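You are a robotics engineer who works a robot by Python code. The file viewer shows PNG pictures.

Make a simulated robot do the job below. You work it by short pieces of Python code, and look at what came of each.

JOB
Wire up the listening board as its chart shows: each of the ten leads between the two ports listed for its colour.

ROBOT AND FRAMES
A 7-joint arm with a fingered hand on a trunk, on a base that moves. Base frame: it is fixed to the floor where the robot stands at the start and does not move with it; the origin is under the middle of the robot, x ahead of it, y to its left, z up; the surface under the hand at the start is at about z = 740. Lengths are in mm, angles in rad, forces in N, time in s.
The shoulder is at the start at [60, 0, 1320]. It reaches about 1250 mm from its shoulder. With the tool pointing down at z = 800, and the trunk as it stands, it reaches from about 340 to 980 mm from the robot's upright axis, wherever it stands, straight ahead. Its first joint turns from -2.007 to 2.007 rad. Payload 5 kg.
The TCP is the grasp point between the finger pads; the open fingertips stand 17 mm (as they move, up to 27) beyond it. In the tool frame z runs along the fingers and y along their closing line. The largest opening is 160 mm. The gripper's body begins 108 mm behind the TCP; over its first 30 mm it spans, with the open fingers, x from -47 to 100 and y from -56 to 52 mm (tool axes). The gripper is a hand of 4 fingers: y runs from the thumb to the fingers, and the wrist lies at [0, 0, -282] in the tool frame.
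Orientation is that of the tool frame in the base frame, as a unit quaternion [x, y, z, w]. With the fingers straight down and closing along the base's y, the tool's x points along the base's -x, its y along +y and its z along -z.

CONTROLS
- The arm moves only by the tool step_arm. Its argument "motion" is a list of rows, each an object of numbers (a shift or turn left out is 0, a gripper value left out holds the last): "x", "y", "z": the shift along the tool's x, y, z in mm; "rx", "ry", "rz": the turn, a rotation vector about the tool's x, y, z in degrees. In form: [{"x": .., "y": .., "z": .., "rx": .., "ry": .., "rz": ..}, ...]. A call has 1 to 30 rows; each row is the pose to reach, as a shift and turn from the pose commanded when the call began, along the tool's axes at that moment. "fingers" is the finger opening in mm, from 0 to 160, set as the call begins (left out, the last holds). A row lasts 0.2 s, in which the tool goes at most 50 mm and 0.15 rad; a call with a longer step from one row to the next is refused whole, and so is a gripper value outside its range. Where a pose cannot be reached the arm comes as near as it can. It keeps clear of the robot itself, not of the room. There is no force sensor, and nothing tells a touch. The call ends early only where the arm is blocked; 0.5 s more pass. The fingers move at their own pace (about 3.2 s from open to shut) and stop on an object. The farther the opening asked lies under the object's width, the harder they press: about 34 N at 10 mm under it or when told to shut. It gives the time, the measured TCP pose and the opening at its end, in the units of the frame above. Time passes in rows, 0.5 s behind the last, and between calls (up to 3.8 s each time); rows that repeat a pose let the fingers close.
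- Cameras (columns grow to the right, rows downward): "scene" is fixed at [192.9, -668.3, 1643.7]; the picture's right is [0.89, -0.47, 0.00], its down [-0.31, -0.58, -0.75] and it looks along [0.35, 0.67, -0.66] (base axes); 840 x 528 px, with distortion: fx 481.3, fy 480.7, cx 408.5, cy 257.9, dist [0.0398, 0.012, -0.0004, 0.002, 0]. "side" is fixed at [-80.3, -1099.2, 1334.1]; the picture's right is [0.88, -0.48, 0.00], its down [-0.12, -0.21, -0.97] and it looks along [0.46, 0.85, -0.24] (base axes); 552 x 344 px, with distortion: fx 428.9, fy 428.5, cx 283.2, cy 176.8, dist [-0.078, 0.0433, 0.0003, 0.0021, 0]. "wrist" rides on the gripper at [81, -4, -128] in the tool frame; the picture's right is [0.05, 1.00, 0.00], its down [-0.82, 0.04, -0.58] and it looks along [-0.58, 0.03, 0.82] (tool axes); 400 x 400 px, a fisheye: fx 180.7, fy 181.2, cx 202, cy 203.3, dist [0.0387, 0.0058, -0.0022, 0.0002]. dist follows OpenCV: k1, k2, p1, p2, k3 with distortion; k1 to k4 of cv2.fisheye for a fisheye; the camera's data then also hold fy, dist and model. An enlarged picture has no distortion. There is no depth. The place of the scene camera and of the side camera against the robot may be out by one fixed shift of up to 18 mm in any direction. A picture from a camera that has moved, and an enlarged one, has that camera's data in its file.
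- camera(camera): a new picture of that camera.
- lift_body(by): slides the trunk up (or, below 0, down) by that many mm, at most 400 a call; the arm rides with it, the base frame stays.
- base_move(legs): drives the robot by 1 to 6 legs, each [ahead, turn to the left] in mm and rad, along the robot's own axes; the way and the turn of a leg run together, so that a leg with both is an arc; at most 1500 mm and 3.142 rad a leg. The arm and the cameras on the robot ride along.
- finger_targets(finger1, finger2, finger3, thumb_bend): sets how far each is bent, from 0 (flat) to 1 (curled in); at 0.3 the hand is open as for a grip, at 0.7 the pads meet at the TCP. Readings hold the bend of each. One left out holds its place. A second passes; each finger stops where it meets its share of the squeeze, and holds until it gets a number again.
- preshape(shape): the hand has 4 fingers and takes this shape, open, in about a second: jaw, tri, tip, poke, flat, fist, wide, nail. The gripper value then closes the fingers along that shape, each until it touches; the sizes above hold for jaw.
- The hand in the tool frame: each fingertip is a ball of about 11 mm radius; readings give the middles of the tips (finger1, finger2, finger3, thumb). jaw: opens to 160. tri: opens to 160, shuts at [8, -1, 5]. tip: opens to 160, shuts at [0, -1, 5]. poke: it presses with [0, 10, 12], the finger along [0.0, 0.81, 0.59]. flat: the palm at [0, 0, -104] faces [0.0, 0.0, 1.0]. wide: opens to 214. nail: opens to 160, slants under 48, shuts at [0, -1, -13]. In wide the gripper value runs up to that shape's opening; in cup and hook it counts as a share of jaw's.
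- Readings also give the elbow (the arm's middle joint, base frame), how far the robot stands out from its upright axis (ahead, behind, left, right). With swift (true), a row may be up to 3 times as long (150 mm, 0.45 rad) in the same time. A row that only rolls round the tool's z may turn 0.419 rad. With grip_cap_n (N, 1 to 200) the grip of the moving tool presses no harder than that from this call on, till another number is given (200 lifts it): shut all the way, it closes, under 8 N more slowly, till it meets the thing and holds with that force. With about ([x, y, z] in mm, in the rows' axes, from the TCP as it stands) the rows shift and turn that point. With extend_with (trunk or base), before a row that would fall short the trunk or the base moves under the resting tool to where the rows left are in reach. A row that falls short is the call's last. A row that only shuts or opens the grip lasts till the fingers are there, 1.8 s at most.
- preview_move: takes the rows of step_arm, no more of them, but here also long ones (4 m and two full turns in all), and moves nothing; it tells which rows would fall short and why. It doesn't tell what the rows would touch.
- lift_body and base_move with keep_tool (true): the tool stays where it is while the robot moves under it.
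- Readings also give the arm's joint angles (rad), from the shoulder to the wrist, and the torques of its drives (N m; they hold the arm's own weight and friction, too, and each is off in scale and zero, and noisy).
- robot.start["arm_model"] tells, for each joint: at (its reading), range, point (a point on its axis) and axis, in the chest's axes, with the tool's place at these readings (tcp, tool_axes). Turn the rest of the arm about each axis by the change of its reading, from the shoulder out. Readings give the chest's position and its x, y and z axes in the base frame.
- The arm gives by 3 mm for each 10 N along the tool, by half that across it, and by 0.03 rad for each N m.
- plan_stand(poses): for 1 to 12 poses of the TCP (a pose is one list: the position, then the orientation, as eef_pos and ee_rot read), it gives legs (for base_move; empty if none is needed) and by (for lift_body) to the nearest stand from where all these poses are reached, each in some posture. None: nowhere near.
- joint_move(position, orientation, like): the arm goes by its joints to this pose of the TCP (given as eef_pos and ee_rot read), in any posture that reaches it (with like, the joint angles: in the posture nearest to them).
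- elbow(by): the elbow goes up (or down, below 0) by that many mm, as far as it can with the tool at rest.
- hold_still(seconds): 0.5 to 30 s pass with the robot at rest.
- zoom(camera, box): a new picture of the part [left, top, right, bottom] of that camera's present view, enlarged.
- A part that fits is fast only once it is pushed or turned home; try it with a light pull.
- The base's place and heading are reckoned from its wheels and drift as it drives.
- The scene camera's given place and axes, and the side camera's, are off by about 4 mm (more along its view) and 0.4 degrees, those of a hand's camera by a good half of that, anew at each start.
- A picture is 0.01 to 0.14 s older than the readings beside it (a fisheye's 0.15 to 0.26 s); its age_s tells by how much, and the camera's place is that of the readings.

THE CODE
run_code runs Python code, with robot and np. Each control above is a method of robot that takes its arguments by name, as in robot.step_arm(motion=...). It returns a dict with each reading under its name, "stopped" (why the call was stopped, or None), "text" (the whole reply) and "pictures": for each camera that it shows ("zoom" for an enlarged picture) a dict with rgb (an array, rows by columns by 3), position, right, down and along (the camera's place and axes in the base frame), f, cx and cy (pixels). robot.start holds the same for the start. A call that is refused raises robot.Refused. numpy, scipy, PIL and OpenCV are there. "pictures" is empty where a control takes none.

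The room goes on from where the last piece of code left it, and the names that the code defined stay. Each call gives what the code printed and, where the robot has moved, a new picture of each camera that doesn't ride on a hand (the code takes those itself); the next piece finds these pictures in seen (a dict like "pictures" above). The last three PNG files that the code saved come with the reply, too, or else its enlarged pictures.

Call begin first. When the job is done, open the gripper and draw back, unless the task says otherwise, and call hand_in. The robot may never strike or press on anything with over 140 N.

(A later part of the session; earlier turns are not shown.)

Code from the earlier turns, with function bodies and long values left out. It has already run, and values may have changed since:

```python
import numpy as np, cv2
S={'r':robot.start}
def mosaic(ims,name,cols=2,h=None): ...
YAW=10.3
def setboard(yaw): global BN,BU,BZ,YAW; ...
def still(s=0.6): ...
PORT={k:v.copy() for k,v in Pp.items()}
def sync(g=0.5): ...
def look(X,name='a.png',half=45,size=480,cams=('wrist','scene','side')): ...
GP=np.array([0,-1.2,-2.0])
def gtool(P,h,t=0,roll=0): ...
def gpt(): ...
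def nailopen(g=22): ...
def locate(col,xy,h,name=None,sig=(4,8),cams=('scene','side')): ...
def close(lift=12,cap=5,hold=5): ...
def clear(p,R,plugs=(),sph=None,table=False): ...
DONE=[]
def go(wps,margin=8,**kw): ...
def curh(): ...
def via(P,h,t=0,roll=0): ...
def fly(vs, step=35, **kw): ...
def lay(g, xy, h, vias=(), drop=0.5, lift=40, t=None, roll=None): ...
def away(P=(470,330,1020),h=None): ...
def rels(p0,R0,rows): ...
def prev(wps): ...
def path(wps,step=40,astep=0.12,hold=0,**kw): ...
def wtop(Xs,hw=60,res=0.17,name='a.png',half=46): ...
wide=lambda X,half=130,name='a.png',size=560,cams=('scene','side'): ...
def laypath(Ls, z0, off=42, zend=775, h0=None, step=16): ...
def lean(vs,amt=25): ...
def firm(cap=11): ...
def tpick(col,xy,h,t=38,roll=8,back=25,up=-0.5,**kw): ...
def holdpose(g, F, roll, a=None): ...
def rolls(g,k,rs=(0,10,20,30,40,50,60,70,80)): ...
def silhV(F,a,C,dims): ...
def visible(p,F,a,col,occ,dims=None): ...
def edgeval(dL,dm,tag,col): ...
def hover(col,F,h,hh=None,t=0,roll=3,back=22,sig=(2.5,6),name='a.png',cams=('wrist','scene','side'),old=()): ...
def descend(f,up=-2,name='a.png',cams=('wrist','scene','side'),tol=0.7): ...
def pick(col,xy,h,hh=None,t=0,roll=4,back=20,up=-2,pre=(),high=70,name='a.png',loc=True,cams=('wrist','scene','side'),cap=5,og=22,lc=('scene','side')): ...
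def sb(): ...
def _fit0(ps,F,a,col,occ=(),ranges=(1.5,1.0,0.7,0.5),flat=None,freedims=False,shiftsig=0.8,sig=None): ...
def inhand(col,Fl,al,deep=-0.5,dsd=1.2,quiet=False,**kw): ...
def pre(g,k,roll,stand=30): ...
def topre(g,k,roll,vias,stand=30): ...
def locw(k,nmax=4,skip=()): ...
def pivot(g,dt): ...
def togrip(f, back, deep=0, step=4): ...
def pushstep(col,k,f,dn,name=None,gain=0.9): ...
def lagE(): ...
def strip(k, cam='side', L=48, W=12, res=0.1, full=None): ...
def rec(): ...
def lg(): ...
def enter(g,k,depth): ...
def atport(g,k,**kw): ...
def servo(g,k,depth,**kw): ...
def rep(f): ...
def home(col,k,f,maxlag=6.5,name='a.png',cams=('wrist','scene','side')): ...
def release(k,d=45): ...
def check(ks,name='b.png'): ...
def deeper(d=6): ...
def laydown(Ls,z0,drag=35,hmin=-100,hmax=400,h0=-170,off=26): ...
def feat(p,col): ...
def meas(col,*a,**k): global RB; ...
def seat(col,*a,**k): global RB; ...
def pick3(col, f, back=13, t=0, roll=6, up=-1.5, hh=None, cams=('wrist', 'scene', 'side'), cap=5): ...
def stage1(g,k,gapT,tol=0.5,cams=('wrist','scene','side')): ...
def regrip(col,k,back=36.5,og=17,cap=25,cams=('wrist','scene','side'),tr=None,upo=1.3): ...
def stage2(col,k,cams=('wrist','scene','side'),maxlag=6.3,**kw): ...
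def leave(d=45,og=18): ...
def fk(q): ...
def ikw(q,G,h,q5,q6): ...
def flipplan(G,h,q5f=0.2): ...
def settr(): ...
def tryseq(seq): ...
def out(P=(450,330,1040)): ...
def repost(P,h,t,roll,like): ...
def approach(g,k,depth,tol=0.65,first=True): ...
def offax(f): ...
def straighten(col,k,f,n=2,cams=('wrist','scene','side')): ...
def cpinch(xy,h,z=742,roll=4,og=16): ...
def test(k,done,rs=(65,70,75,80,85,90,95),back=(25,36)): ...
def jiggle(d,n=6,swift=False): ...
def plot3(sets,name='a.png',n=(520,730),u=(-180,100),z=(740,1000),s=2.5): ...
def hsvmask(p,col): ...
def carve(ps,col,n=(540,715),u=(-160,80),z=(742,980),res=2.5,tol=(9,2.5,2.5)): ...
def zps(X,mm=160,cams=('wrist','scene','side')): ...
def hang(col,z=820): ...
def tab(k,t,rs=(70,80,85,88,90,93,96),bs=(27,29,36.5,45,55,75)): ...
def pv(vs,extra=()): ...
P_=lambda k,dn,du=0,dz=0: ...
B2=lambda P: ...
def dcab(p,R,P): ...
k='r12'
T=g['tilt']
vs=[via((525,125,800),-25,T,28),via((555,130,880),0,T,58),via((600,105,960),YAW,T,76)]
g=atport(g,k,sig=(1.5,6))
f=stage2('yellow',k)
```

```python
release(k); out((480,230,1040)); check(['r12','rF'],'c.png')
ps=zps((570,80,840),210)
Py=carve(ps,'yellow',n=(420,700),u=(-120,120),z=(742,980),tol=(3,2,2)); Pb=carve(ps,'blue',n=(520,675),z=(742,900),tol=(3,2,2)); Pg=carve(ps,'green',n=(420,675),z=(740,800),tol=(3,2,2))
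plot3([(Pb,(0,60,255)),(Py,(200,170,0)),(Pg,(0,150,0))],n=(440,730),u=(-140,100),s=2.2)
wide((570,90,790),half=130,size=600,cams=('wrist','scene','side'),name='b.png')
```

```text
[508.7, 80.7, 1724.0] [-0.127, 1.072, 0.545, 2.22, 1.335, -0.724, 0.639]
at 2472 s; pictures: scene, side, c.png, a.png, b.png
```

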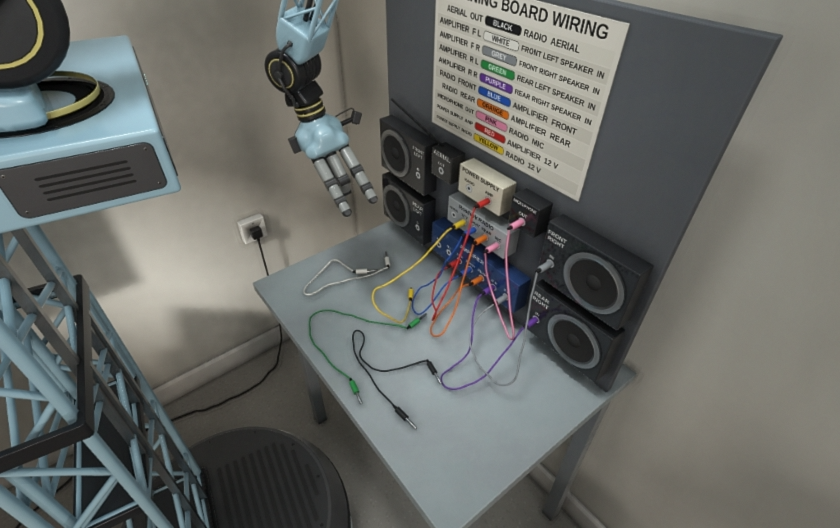

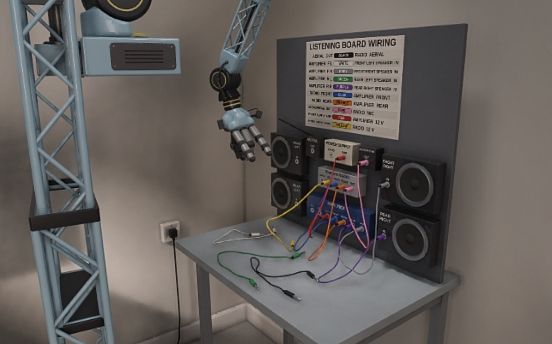

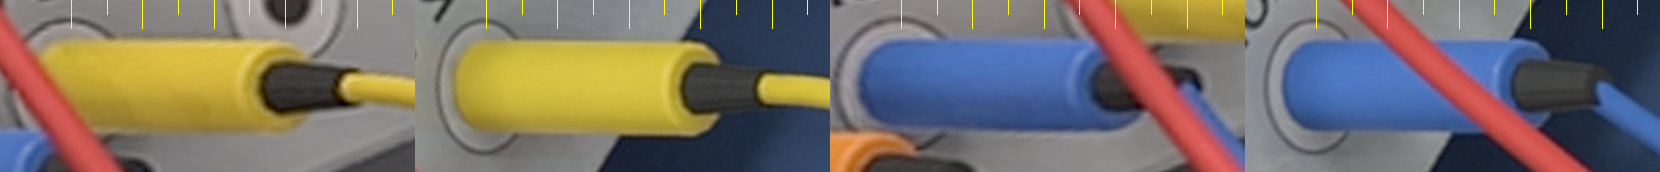

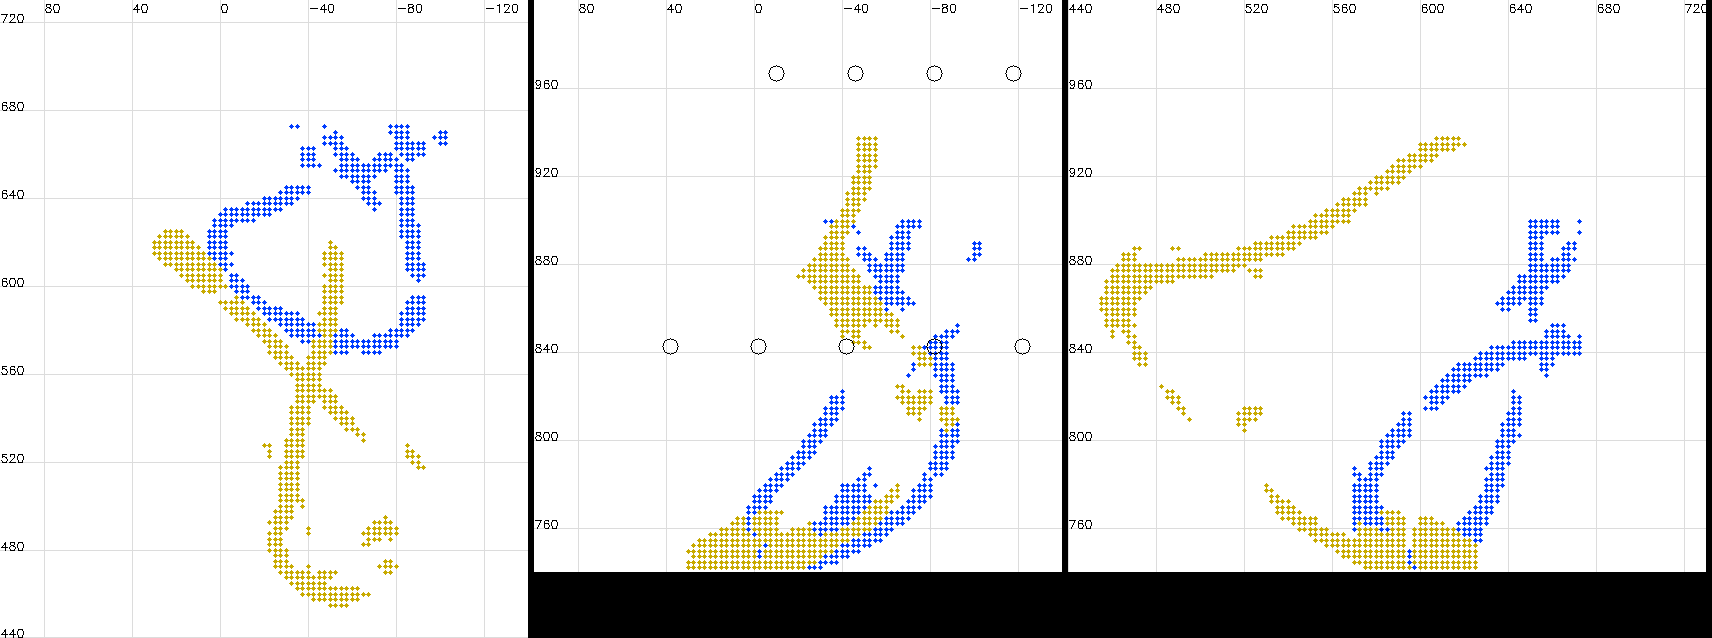

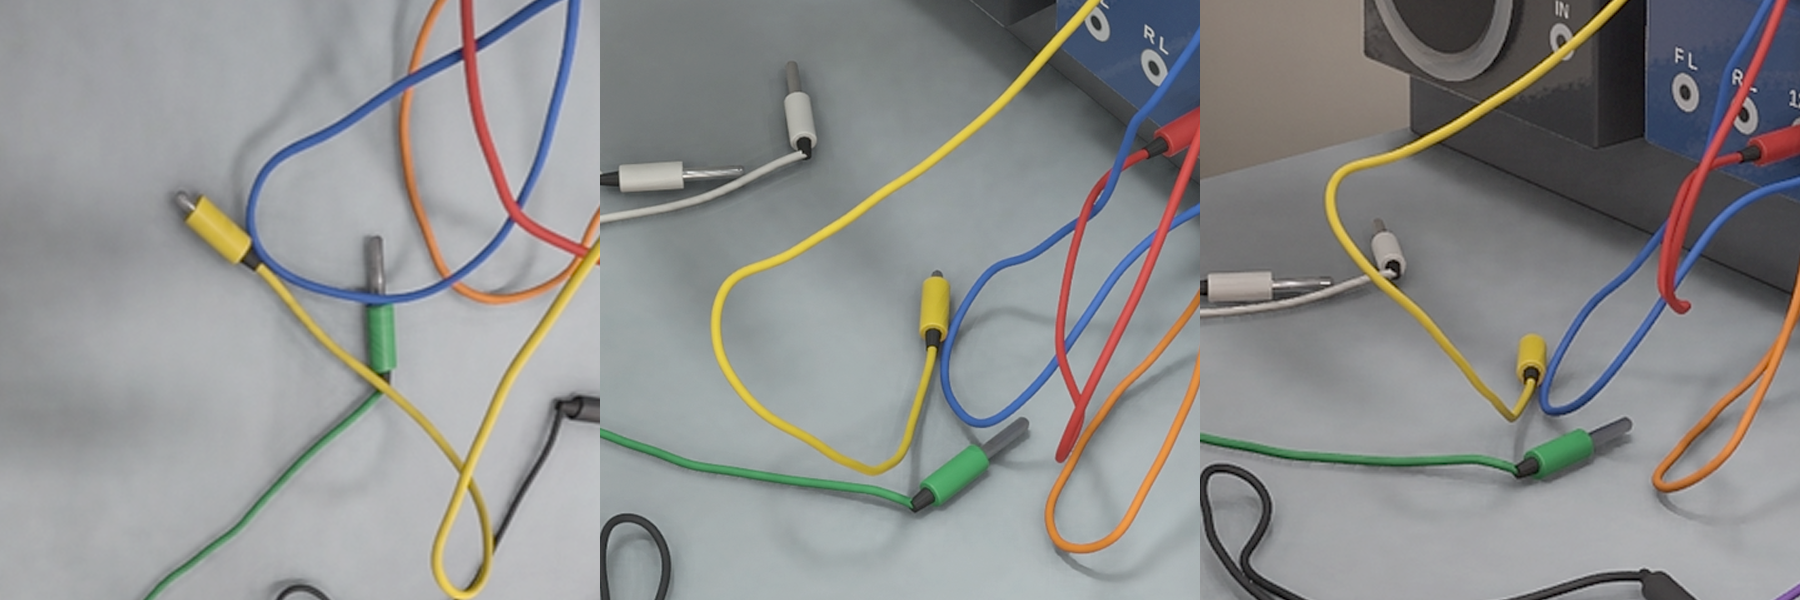

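```python
f=locate('yellow',(607,128),58,name='b.png',cams=('wrist','scene','side')); print(f['F'],f['h'],f['q'])
Pr=carve(ps,'red',n=(500,680),z=(780,1000),tol=(3,2,2)); Po=carve(ps,'orange',n=(520,700),z=(742,900),tol=(3,2,2))
up=np.array([[n,-46+(683-n)*0.09,z] for n,z in zip(np.linspace(683,465,60),np.interp(np.linspace(683,465,60),[465,520,560,620,660,683],[872,883,902,938,960,967]))]); up=np.repeat(up,3,0)
lo=np.array([np.array([593,-5,748])*(1-s)+np.array([530,-65,778])*s for s in np.linspace(0.3,1,20)]+[np.array([530,-65,778])*(1-s)+np.array([465,-75,845])*s for s in np.linspace(0,1,20)]); lo=np.repeat(lo,3,0)
G=f['F']-f['a']*12
for hh,t,r in [(hh,t,r) for hh in (20,35,58) for t,r in ((0,8),(15,8))]+[(hh,t,4) for hh in (-122,-105,-90) for t in (0,15,30)]:
    p,R=gtool(G,hh,t,r); print(hh,t,'%.0f %s'%clear(p,R,DONE),'| blue',dcab(p,R,Pb),'| red',dcab(p,R,Pr),'| or',dcab(p,R,Po),'| up',dcab(p,R,up),'| lo',dcab(p,R,lo))
```

```text
[608.6 129.1 746. ] 59.10617393124778 ['62/82', '53/62', '41/55']
20 0 4 f1 | blue -8 f2 | red -7 f3 | or 8 f1 | up 18 palm | lo 35 f2
20 15 20 f1 | blue -8 f3 | red -10 f1 | or 16 f1 | up 5 palm | lo 31 f2
35 0 5 f1 | blue -11 f2 | red -10 f3 | or -5 f1 | up 15 palm | lo 43 f2
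35 15 6 f1 | blue -7 f2 | red -6 f3 | or -8 f1 | up -3 palm | lo 40 f2
58 0 8 f1 | blue -8 f2 | red -10 f3 | or -6 f3 | up 15 palm | lo 44 thumb
58 15 9 f1 | blue -12 f2 | red -11 f3 | or -1 f3 | up -12 wrist | lo 41 thumb
-122 0 8 wrist | blue -9 thumb | red 11 thumb | or 43 thumb | up 4 wrist | lo 46 thumb
-122 15 -25 wrist | blue -7 thumb | red 21 palm | or 49 thumb | up 6 cam | lo 49 f2
-122 30 -74 wrist | blue -5 thumb | red 38 palm | or 55 thumb | up 30 cam | lo 51 f2
-105 0 9 wrist | blue -5 thumb | red 11 palm | or 54 thumb | up 7 wrist | lo 42 f2
-105 15 -11 wrist | blue -2 thumb | red 30 palm | or 62 thumb | up 12 cam | lo 45 f2
-105 30 -42 wrist | blue 1 thumb | red 54 palm | or 66 thumb | up 33 cam | lo 48 f2
-90 0 11 wrist | blue -2 palm | red 9 cam | or 47 cam | up 10 wrist | lo 34 f2
-90 15 4 wrist | blue 1 thumb | red 37 cam | or 71 thumb | up 18 cam | lo 38 f2
-90 30 -8 wrist | blue 4 thumb | red 58 cam | or 75 thumb | up 37 cam | lo 42 f2
at 2472 s; pictures: b.png
```

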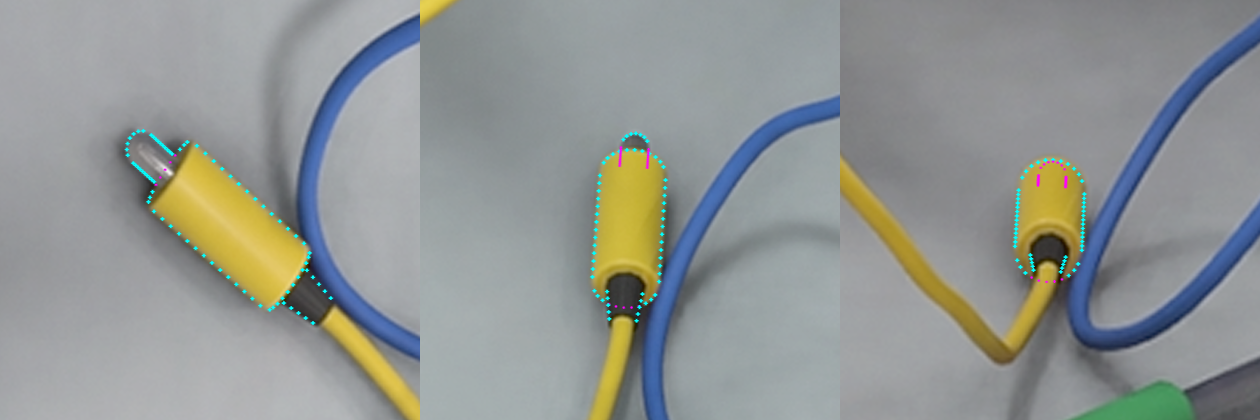

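```python
G=f['F']-f['a']*9
for hh,t in ((-85,8),(-85,14),(-80,14)):
    p,R=gtool(G,hh,t,4); print(hh,t,'%.0f %s'%clear(p,R,DONE),'| blue',dcab(p,R,Pb),'| red',dcab(p,R,Pr),'| up',dcab(p,R,up),'| lo',dcab(p,R,lo))
nailopen(28)
fly([via((520,220,900),-60,12,5),via((570,190,820),-83,12,4),via(G+[-8,12,28],-83,12,4)],step=22); still(); sync(1)
g=meas('yellow',f['F'],f['a'],sig=None,name=None,cams=('wrist',),old=[p for p in f['ps'] if p.get('cam')!='wrist']); e=g['hand'][0]+g['hand'][1].apply(GP)-gpt(); print(e,g['F'],g['q'])
fly([via(G+[0,0,8]-e,-83,12,4)],step=6); still(); look(G,'a.png',half=45,size=500); print(S['r']['elbow'])
```

```text
-85 8 10 wrist | blue 3 thumb | red 27 cam | up 27 cam | lo 35 f2
-85 14 8 wrist | blue 5 thumb | red 34 cam | up 22 cam | lo 37 f2
-80 14 13 wrist | blue 6 thumb | red 33 cam | up 25 cam | lo 34 f2
[ 0.3 -0.3 -0.3] [608.6 128.8 746.5] ['80/85', '54/62', '47/55']
[554.6, -13.5, 1440.8]
at 2481 s; pictures: scene, side, a.png
```

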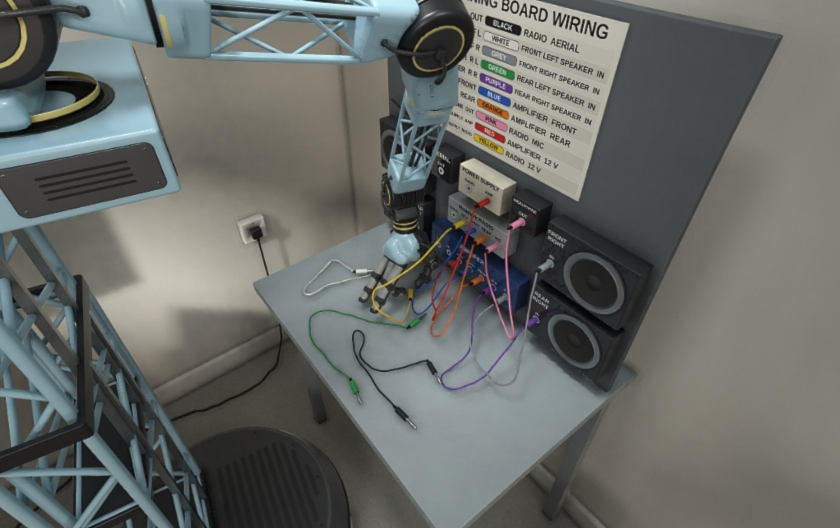

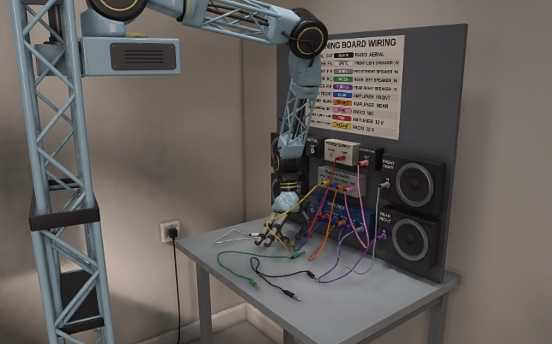

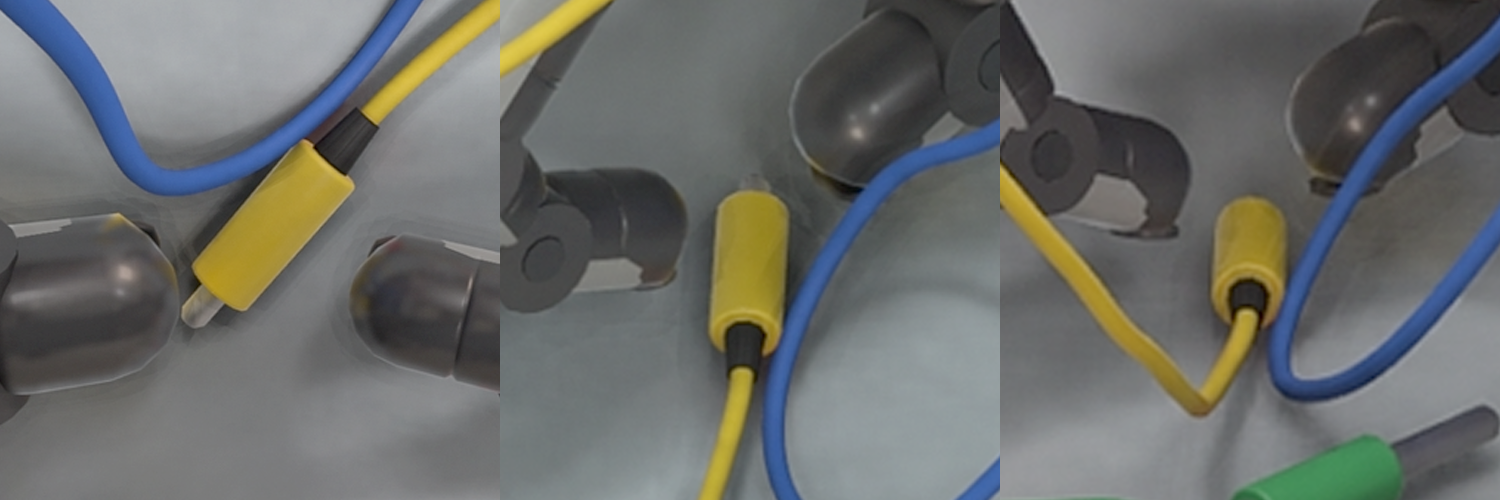

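```python
P=G-e+[0,1,-1.5]
fly([via(P,-83,12,4)],step=4); fly([via(P+[-11,2,0],-83,12,4)],step=4); still()
close(cap=5); still()
Fl=np.array([-13.,-1.5,-3.8]); al=np.array([-1,0,-0.2]); al=al/np.linalg.norm(al)
g=inhand('yellow',GP+al*13,al,sig=(4,10),name='a.png'); print(g['txt'])
```

```text
t 2487.7 [0.14, 0.74, 0.15, 0.59] [[111, -4], [11, -12], [108, -2], [-16, -14]]
inhand: back 9.8 deep -0.3 lat -1.0 tilt -11.4 yaw -0.9 q 34/44 23/28 18/29 F [592.9 134.  756.9]
back 9.8 deep -0.3 lat -1.0 tilt -11.4 yaw -0.9 q 34/44 23/28 18/29
at 2488 s; pictures: scene, side, a.png
```

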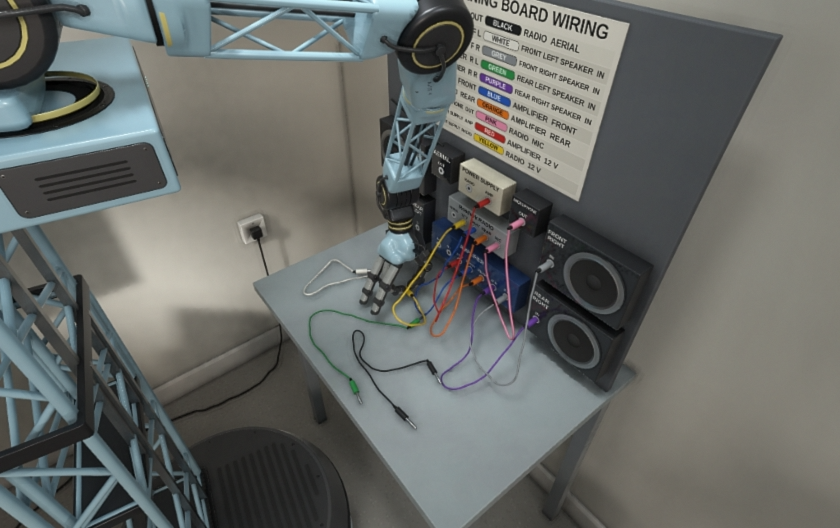

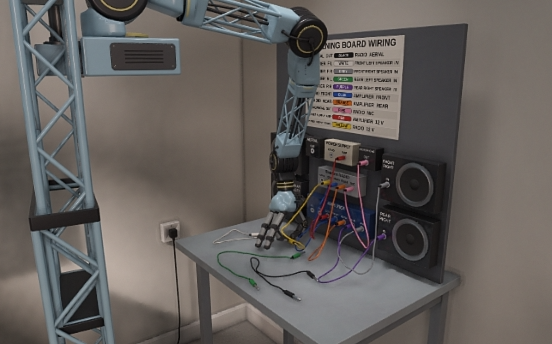

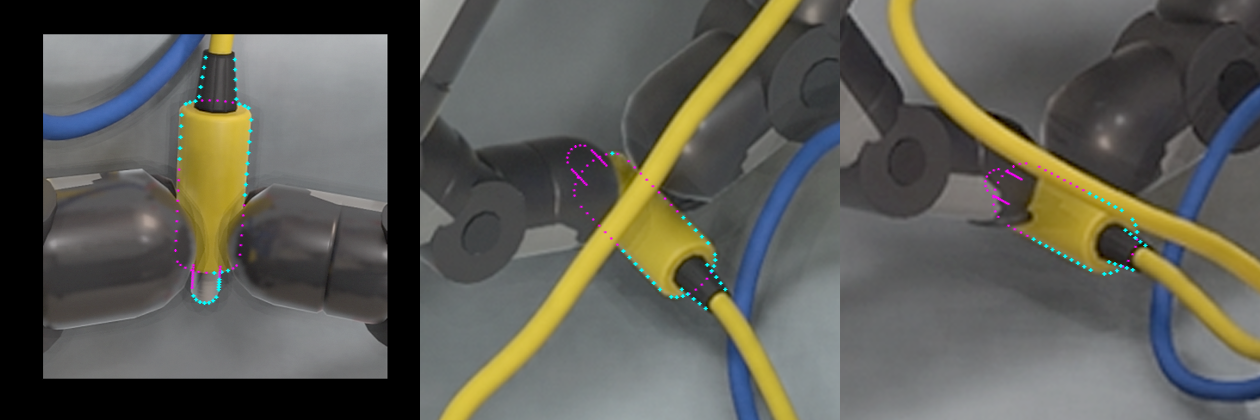

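```python
vs=[via((570,165,790),-83,12,4),via((520,230,860),-60,6,4),via((470,250,900),0,0,4),via((440,240,900),60,0,4),via((430,210,850),102,0,4)]
print(pv(vs+[via((470,0,770),102,8,4)])); fly(vs,step=14); still(); print(S['r']['joint angles'],S['r']['elbow'])
wide((530,150,830),half=220,size=620,cams=('scene','side'))
```

```text
every row is in reach
[-0.309, 1.372, 0.19, 2.079, 0.494, -0.424, -0.326] [532.0, 159.1, 1573.0]
at 2497 s; pictures: scene, side, a.png
```

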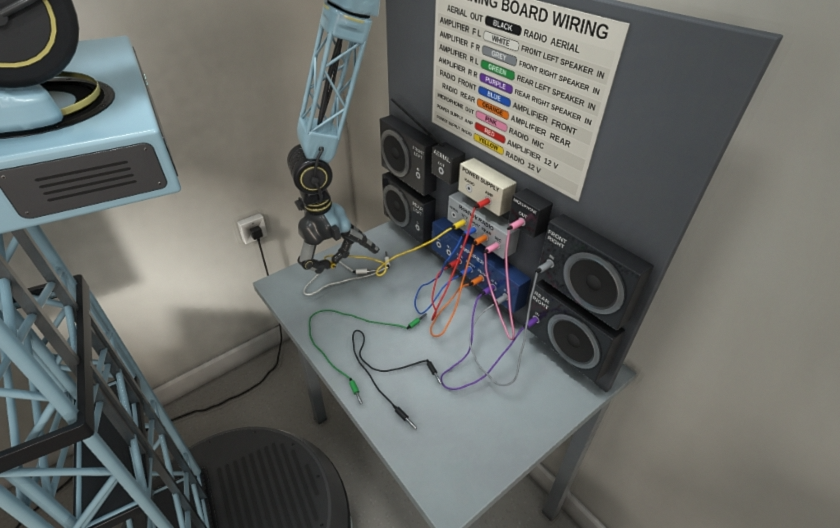

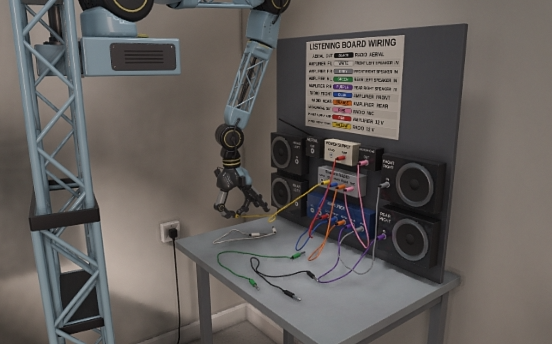

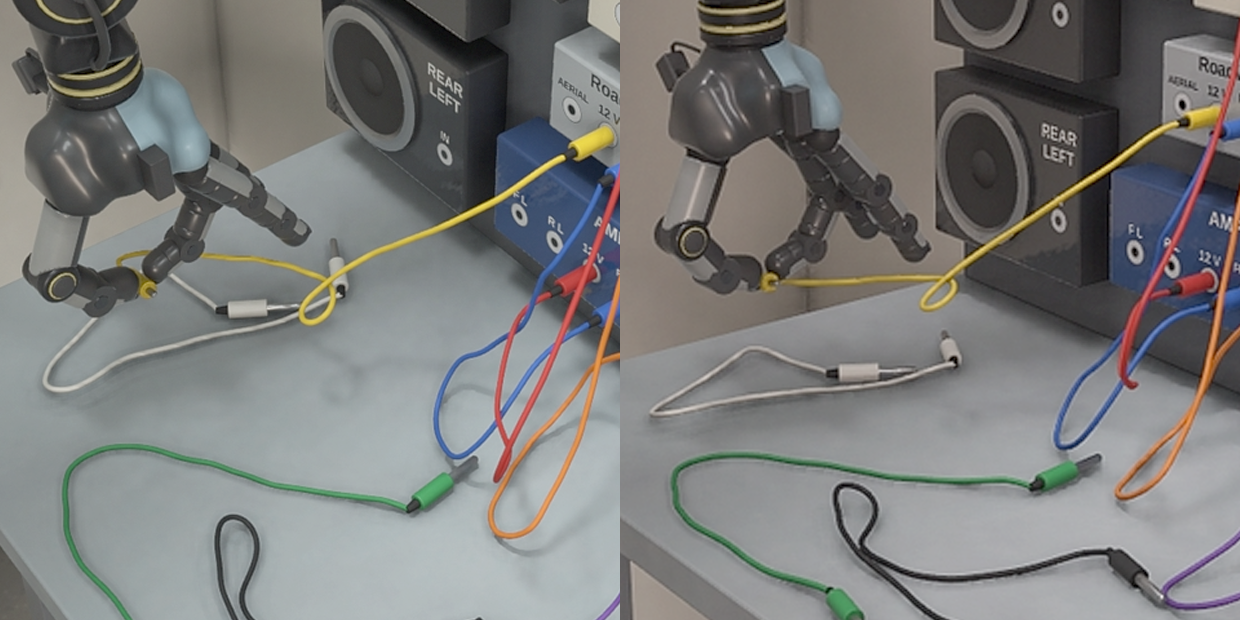

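```python
fly([via((435,120,825),103,4,10),via((460,20,785),104,8,12)],step=12); still()
wide((530,70,830),half=190,size=620,cams=('scene','side'))
```

```text
at 2502 s; pictures: scene, side, a.png
```

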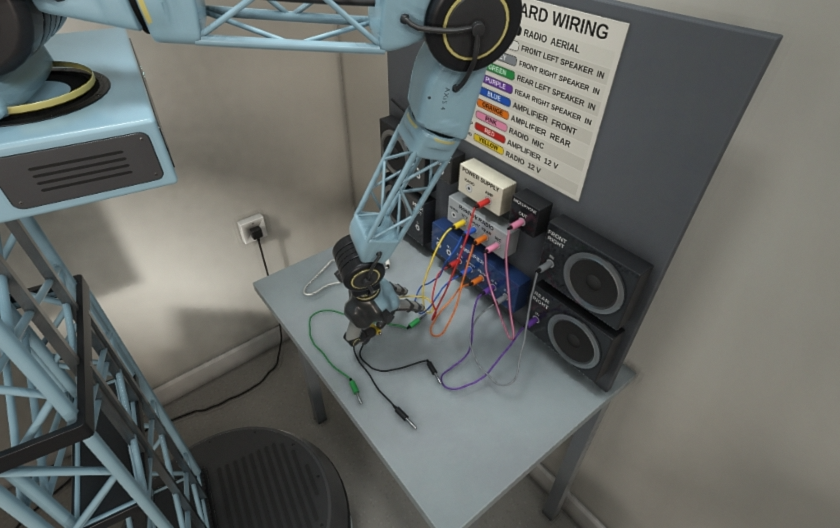

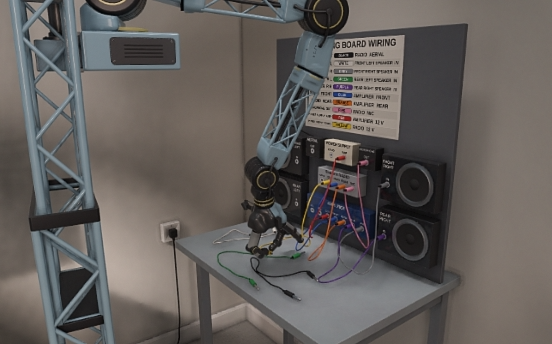

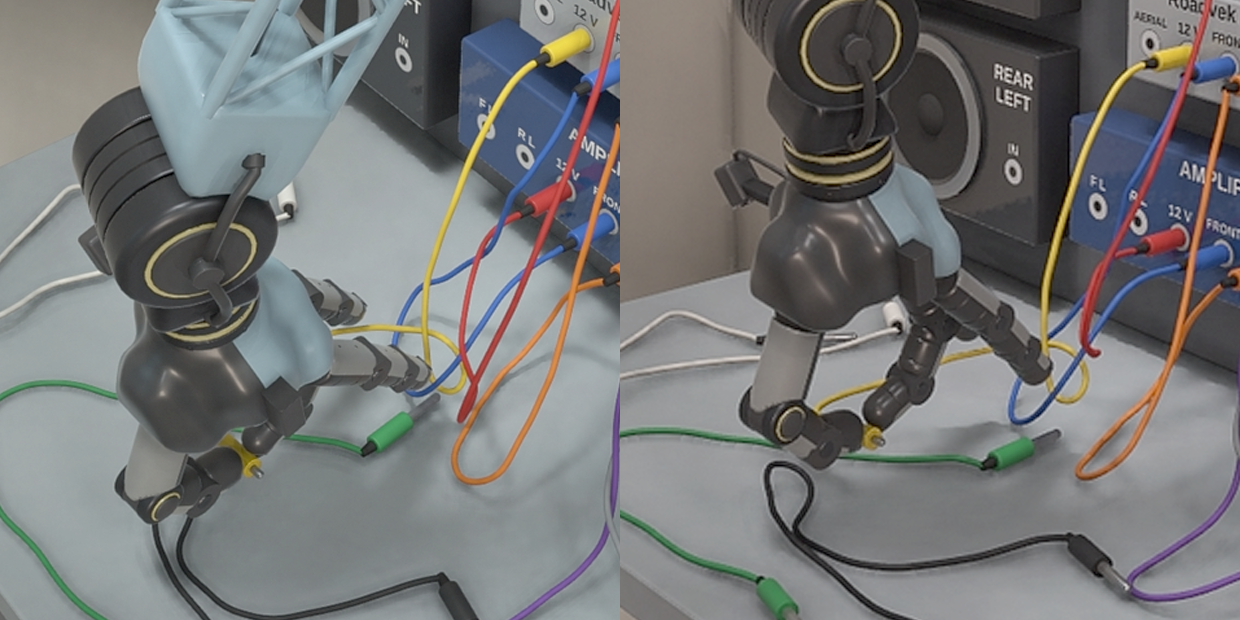

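```python
g['hh']=curh(); g['ph']=g['hh']+180
lay(g,(474,-2),286,[],drop=0.5,t=10,roll=9,lift=50)
fly([via((420,40,900),100,5,8),via((420,120,1020),60,5,8),via((440,200,1040),0,12,10)],step=25); still(); sync(1); print(S['r']['joint angles'],S['r']['elbow'])
wide((530,50,800),half=150,size=620,cams=('wrist','scene','side'))
```

```text
[-0.012, 1.166, 0.639, 2.321, 1.157, -0.895, 0.757] [532.4, 31.3, 1692.4]
at 2512 s; pictures: scene, side, a.png
```

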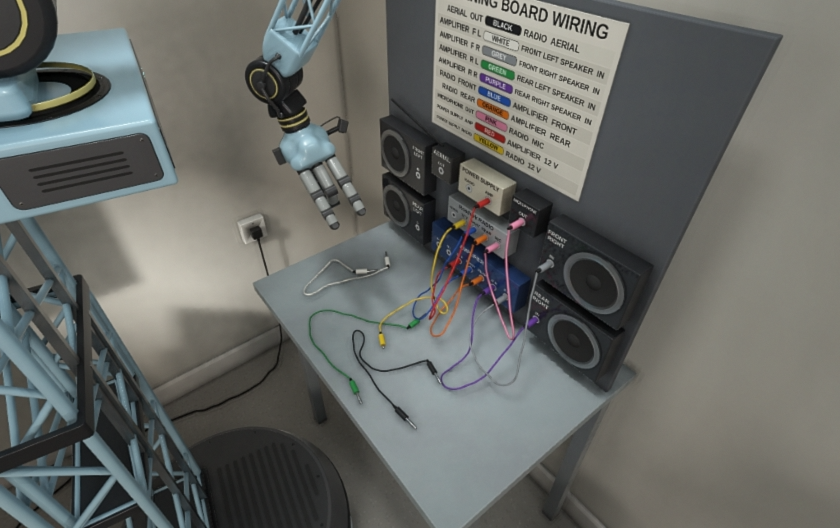

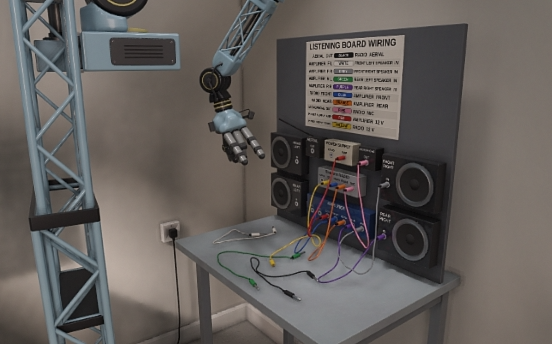

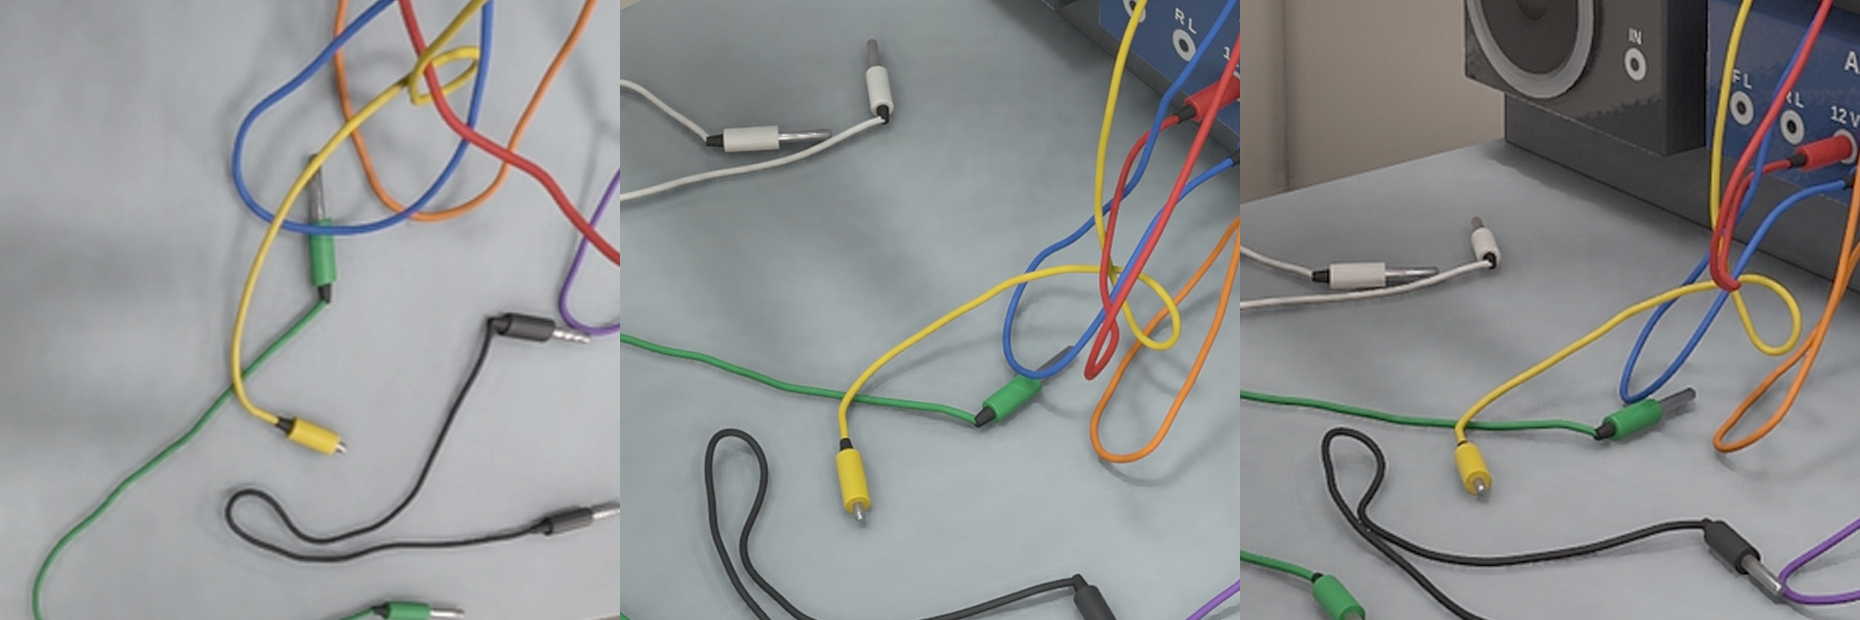

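```python
k='psR'
f=locate('yellow',(450,-2),-105,name='b.png',cams=('wrist','scene','side')); print(f['F'],f['h'],f['q'])
g=tpick('yellow',f['F'][:2],f['h'],back=25,roll=8,t=39,pre=[via((440,110,960),-60,30,8),via((450,70,880),-100,39,8)]); print(g['txt'],S['r']['joint angles'],S['r']['elbow'])
T=g['tilt']; tab(k,T,rs=(65,72,80))
```

```text
[464.4  -1.  746.1] -106.66458546980188 ['61/72', '52/75', '54/72']
yellow F [464.4  -0.9 746.1] h -107.0 e -0.0 q ['54/73', '49/72'] sh [] sd [0.2 0.2 0.1 0.4 0.2]
yellow F [464.5  -0.9 746.1] h -106.7 e -0.0 q ['66/82', '53/73', '53/72'] sh [ 0.2 -0.  -0.2] sd [0.1 0.2 0.1 0.2 0.2]
descend  [1.2 1.1 1.2] 69/83 [ 0.5 -0.5  0.5] 68/83
t 2525.6 [0.15, 0.73, 0.14, 0.6] [[109, -4], [12, -11], [109, -4], [-16, -13]]
inhand: back 25.2 deep -1.1 lat 0.4 tilt 40.0 yaw 0.1 q 51/54 54/56 46/57 F [465.2  -2.1 756.9]
t 2528.7 [0.06, 0.73, 0.0, 0.6] [[120, -13], [12, -11], [127, -17], [-16, -13]]
inhand: back 25.2 deep -1.1 lat 0.4 tilt 40.1 yaw 0.7 q 52/55 49/55 47/58 F [464.9  -1.9 757. ]
back 25.2 deep -1.1 lat 0.4 tilt 40.1 yaw 0.7 q 52/55 49/55 47/58 [0.138, 1.801, 0.522, 1.494, 1.63, -1.175, 1.649] [535.5, -42.2, 1376.7]
65 ['22 thumb', '24 thumb', '32 thumb', '40 thumb', '50 thumb', '57 f2']
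72 ['22 thumb', '24 thumb', '32 thumb', '40 thumb', '50 thumb', '58 f2']
80 ['22 thumb', '24 thumb', '32 thumb', '40 thumb', '48 thumb', '56 thumb']
at 2529 s; pictures: scene, side, b.png, a.png
```

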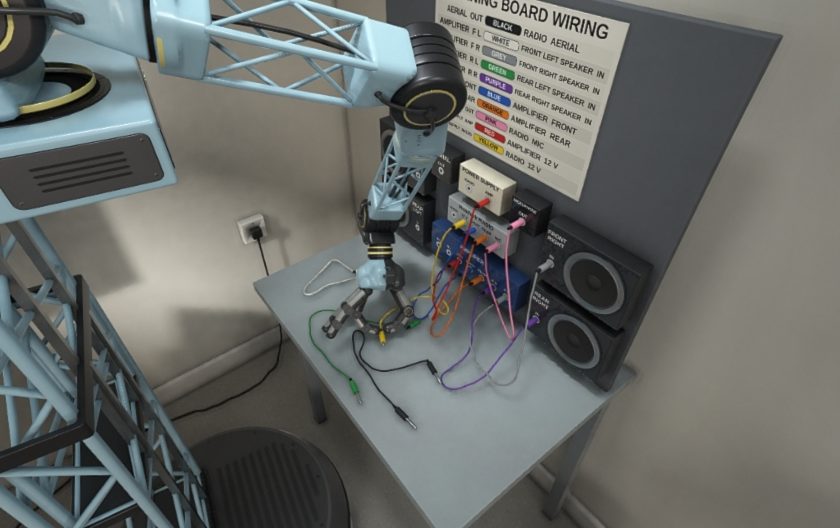

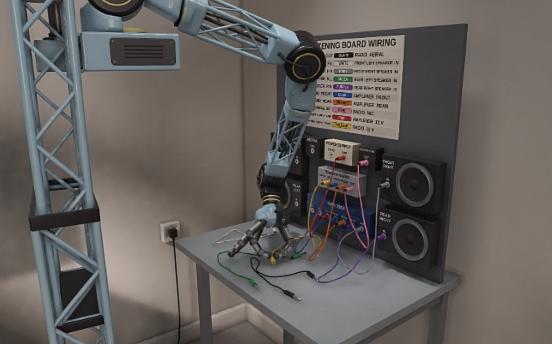

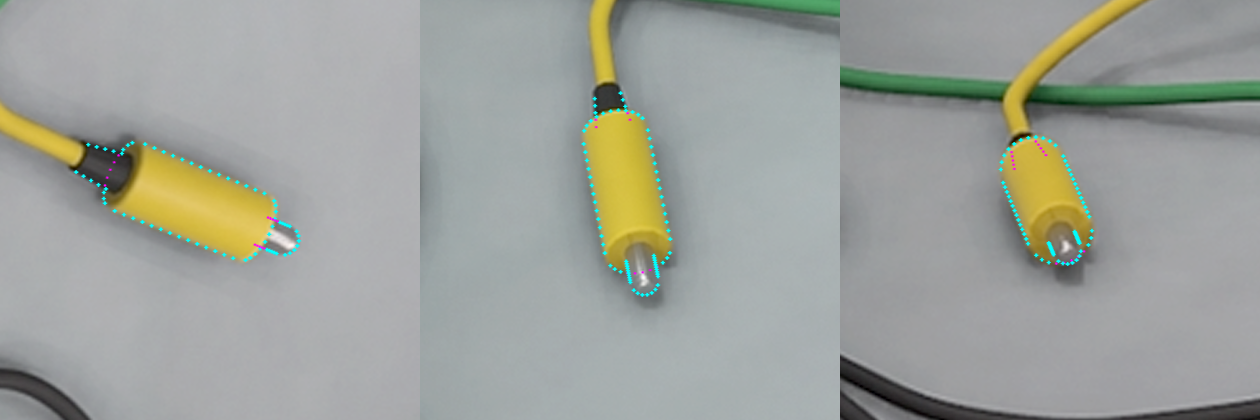

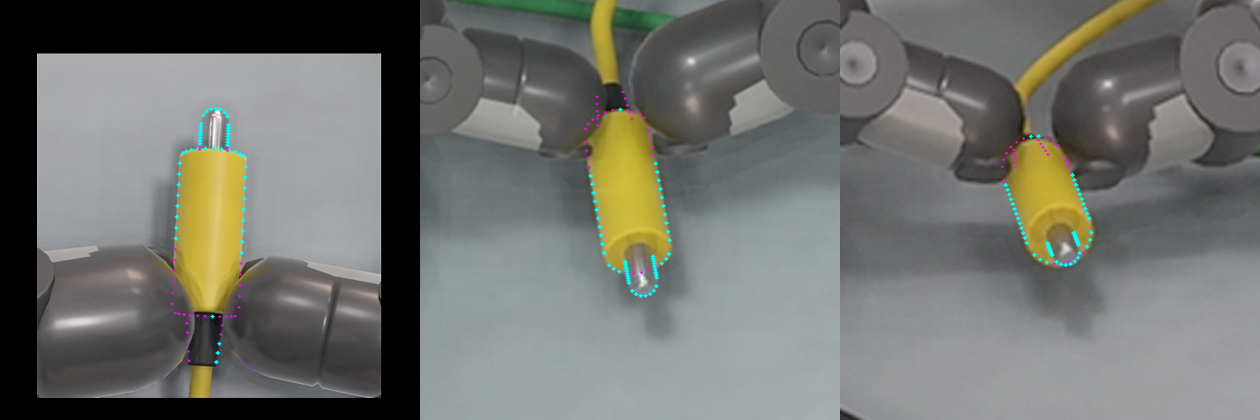

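```python
vs=[via((465,45,810),-90,T,25),via((470,90,890),-55,38,55),via((500,120,980),-15,36,70)]
print(pv(vs+[via((590,80,1055),YAW,T,72)],[pre(g,k,72,22),pre(g,k,72,-8)]))
fly(vs,step=14); still(); print(S['r']['joint angles'],S['r']['elbow'])
wide((590,70,900),half=170,size=620,cams=('scene','side'))
```

```text
every row is in reach
[-0.419, 1.576, 0.405, 1.745, 1.607, -1.689, 0.403] [507.4, 219.5, 1484.6]
at 2534 s; pictures: scene, side, a.png
```

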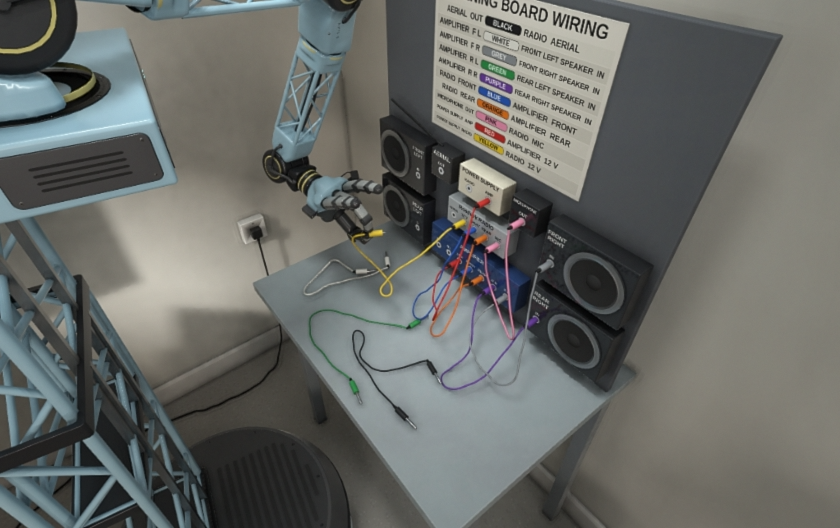

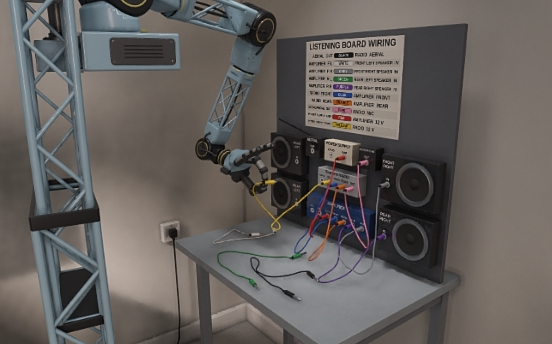

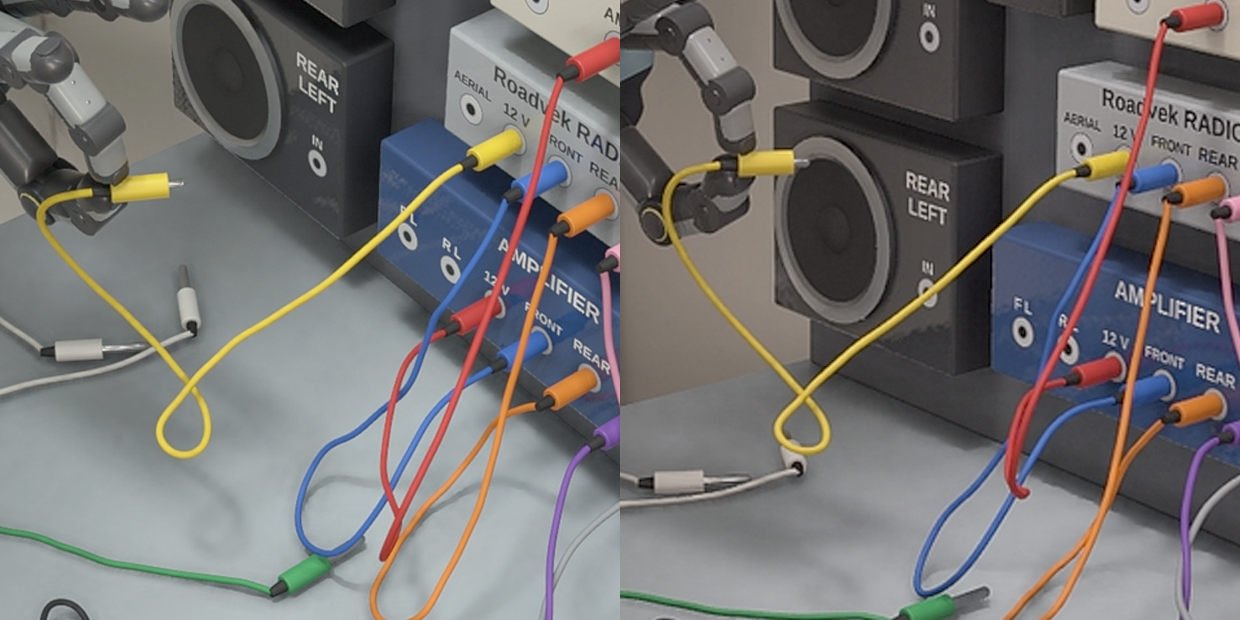

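```python
topre(g,k,72,[via((560,40,1040),YAW,T,72)],stand=20); g=atport(g,k,sig=(1.5,6)); wide(PORT[k]-BN*100-BZ*120,half=190,size=600,name='b.png'); print(S['r']['elbow'],S['r']['joint angles'])
```

```text
tip [-20.   -0.3   2.4] front [-29.5  -0.3   2.2] dir u -0.4 z 1.1 | back 25.5 deep -2.1 lat 0.3 tilt 40.0 yaw 2.1 q 53/56 51/57 39/55 ['psR', 'aer', 'rAer', 0.06]
[514.7, 199.9, 1593.6] [-0.401, 1.354, 0.122, 1.969, 1.098, -1.506, 0.305]
at 2539 s; pictures: scene, side, a.png, b.png
```

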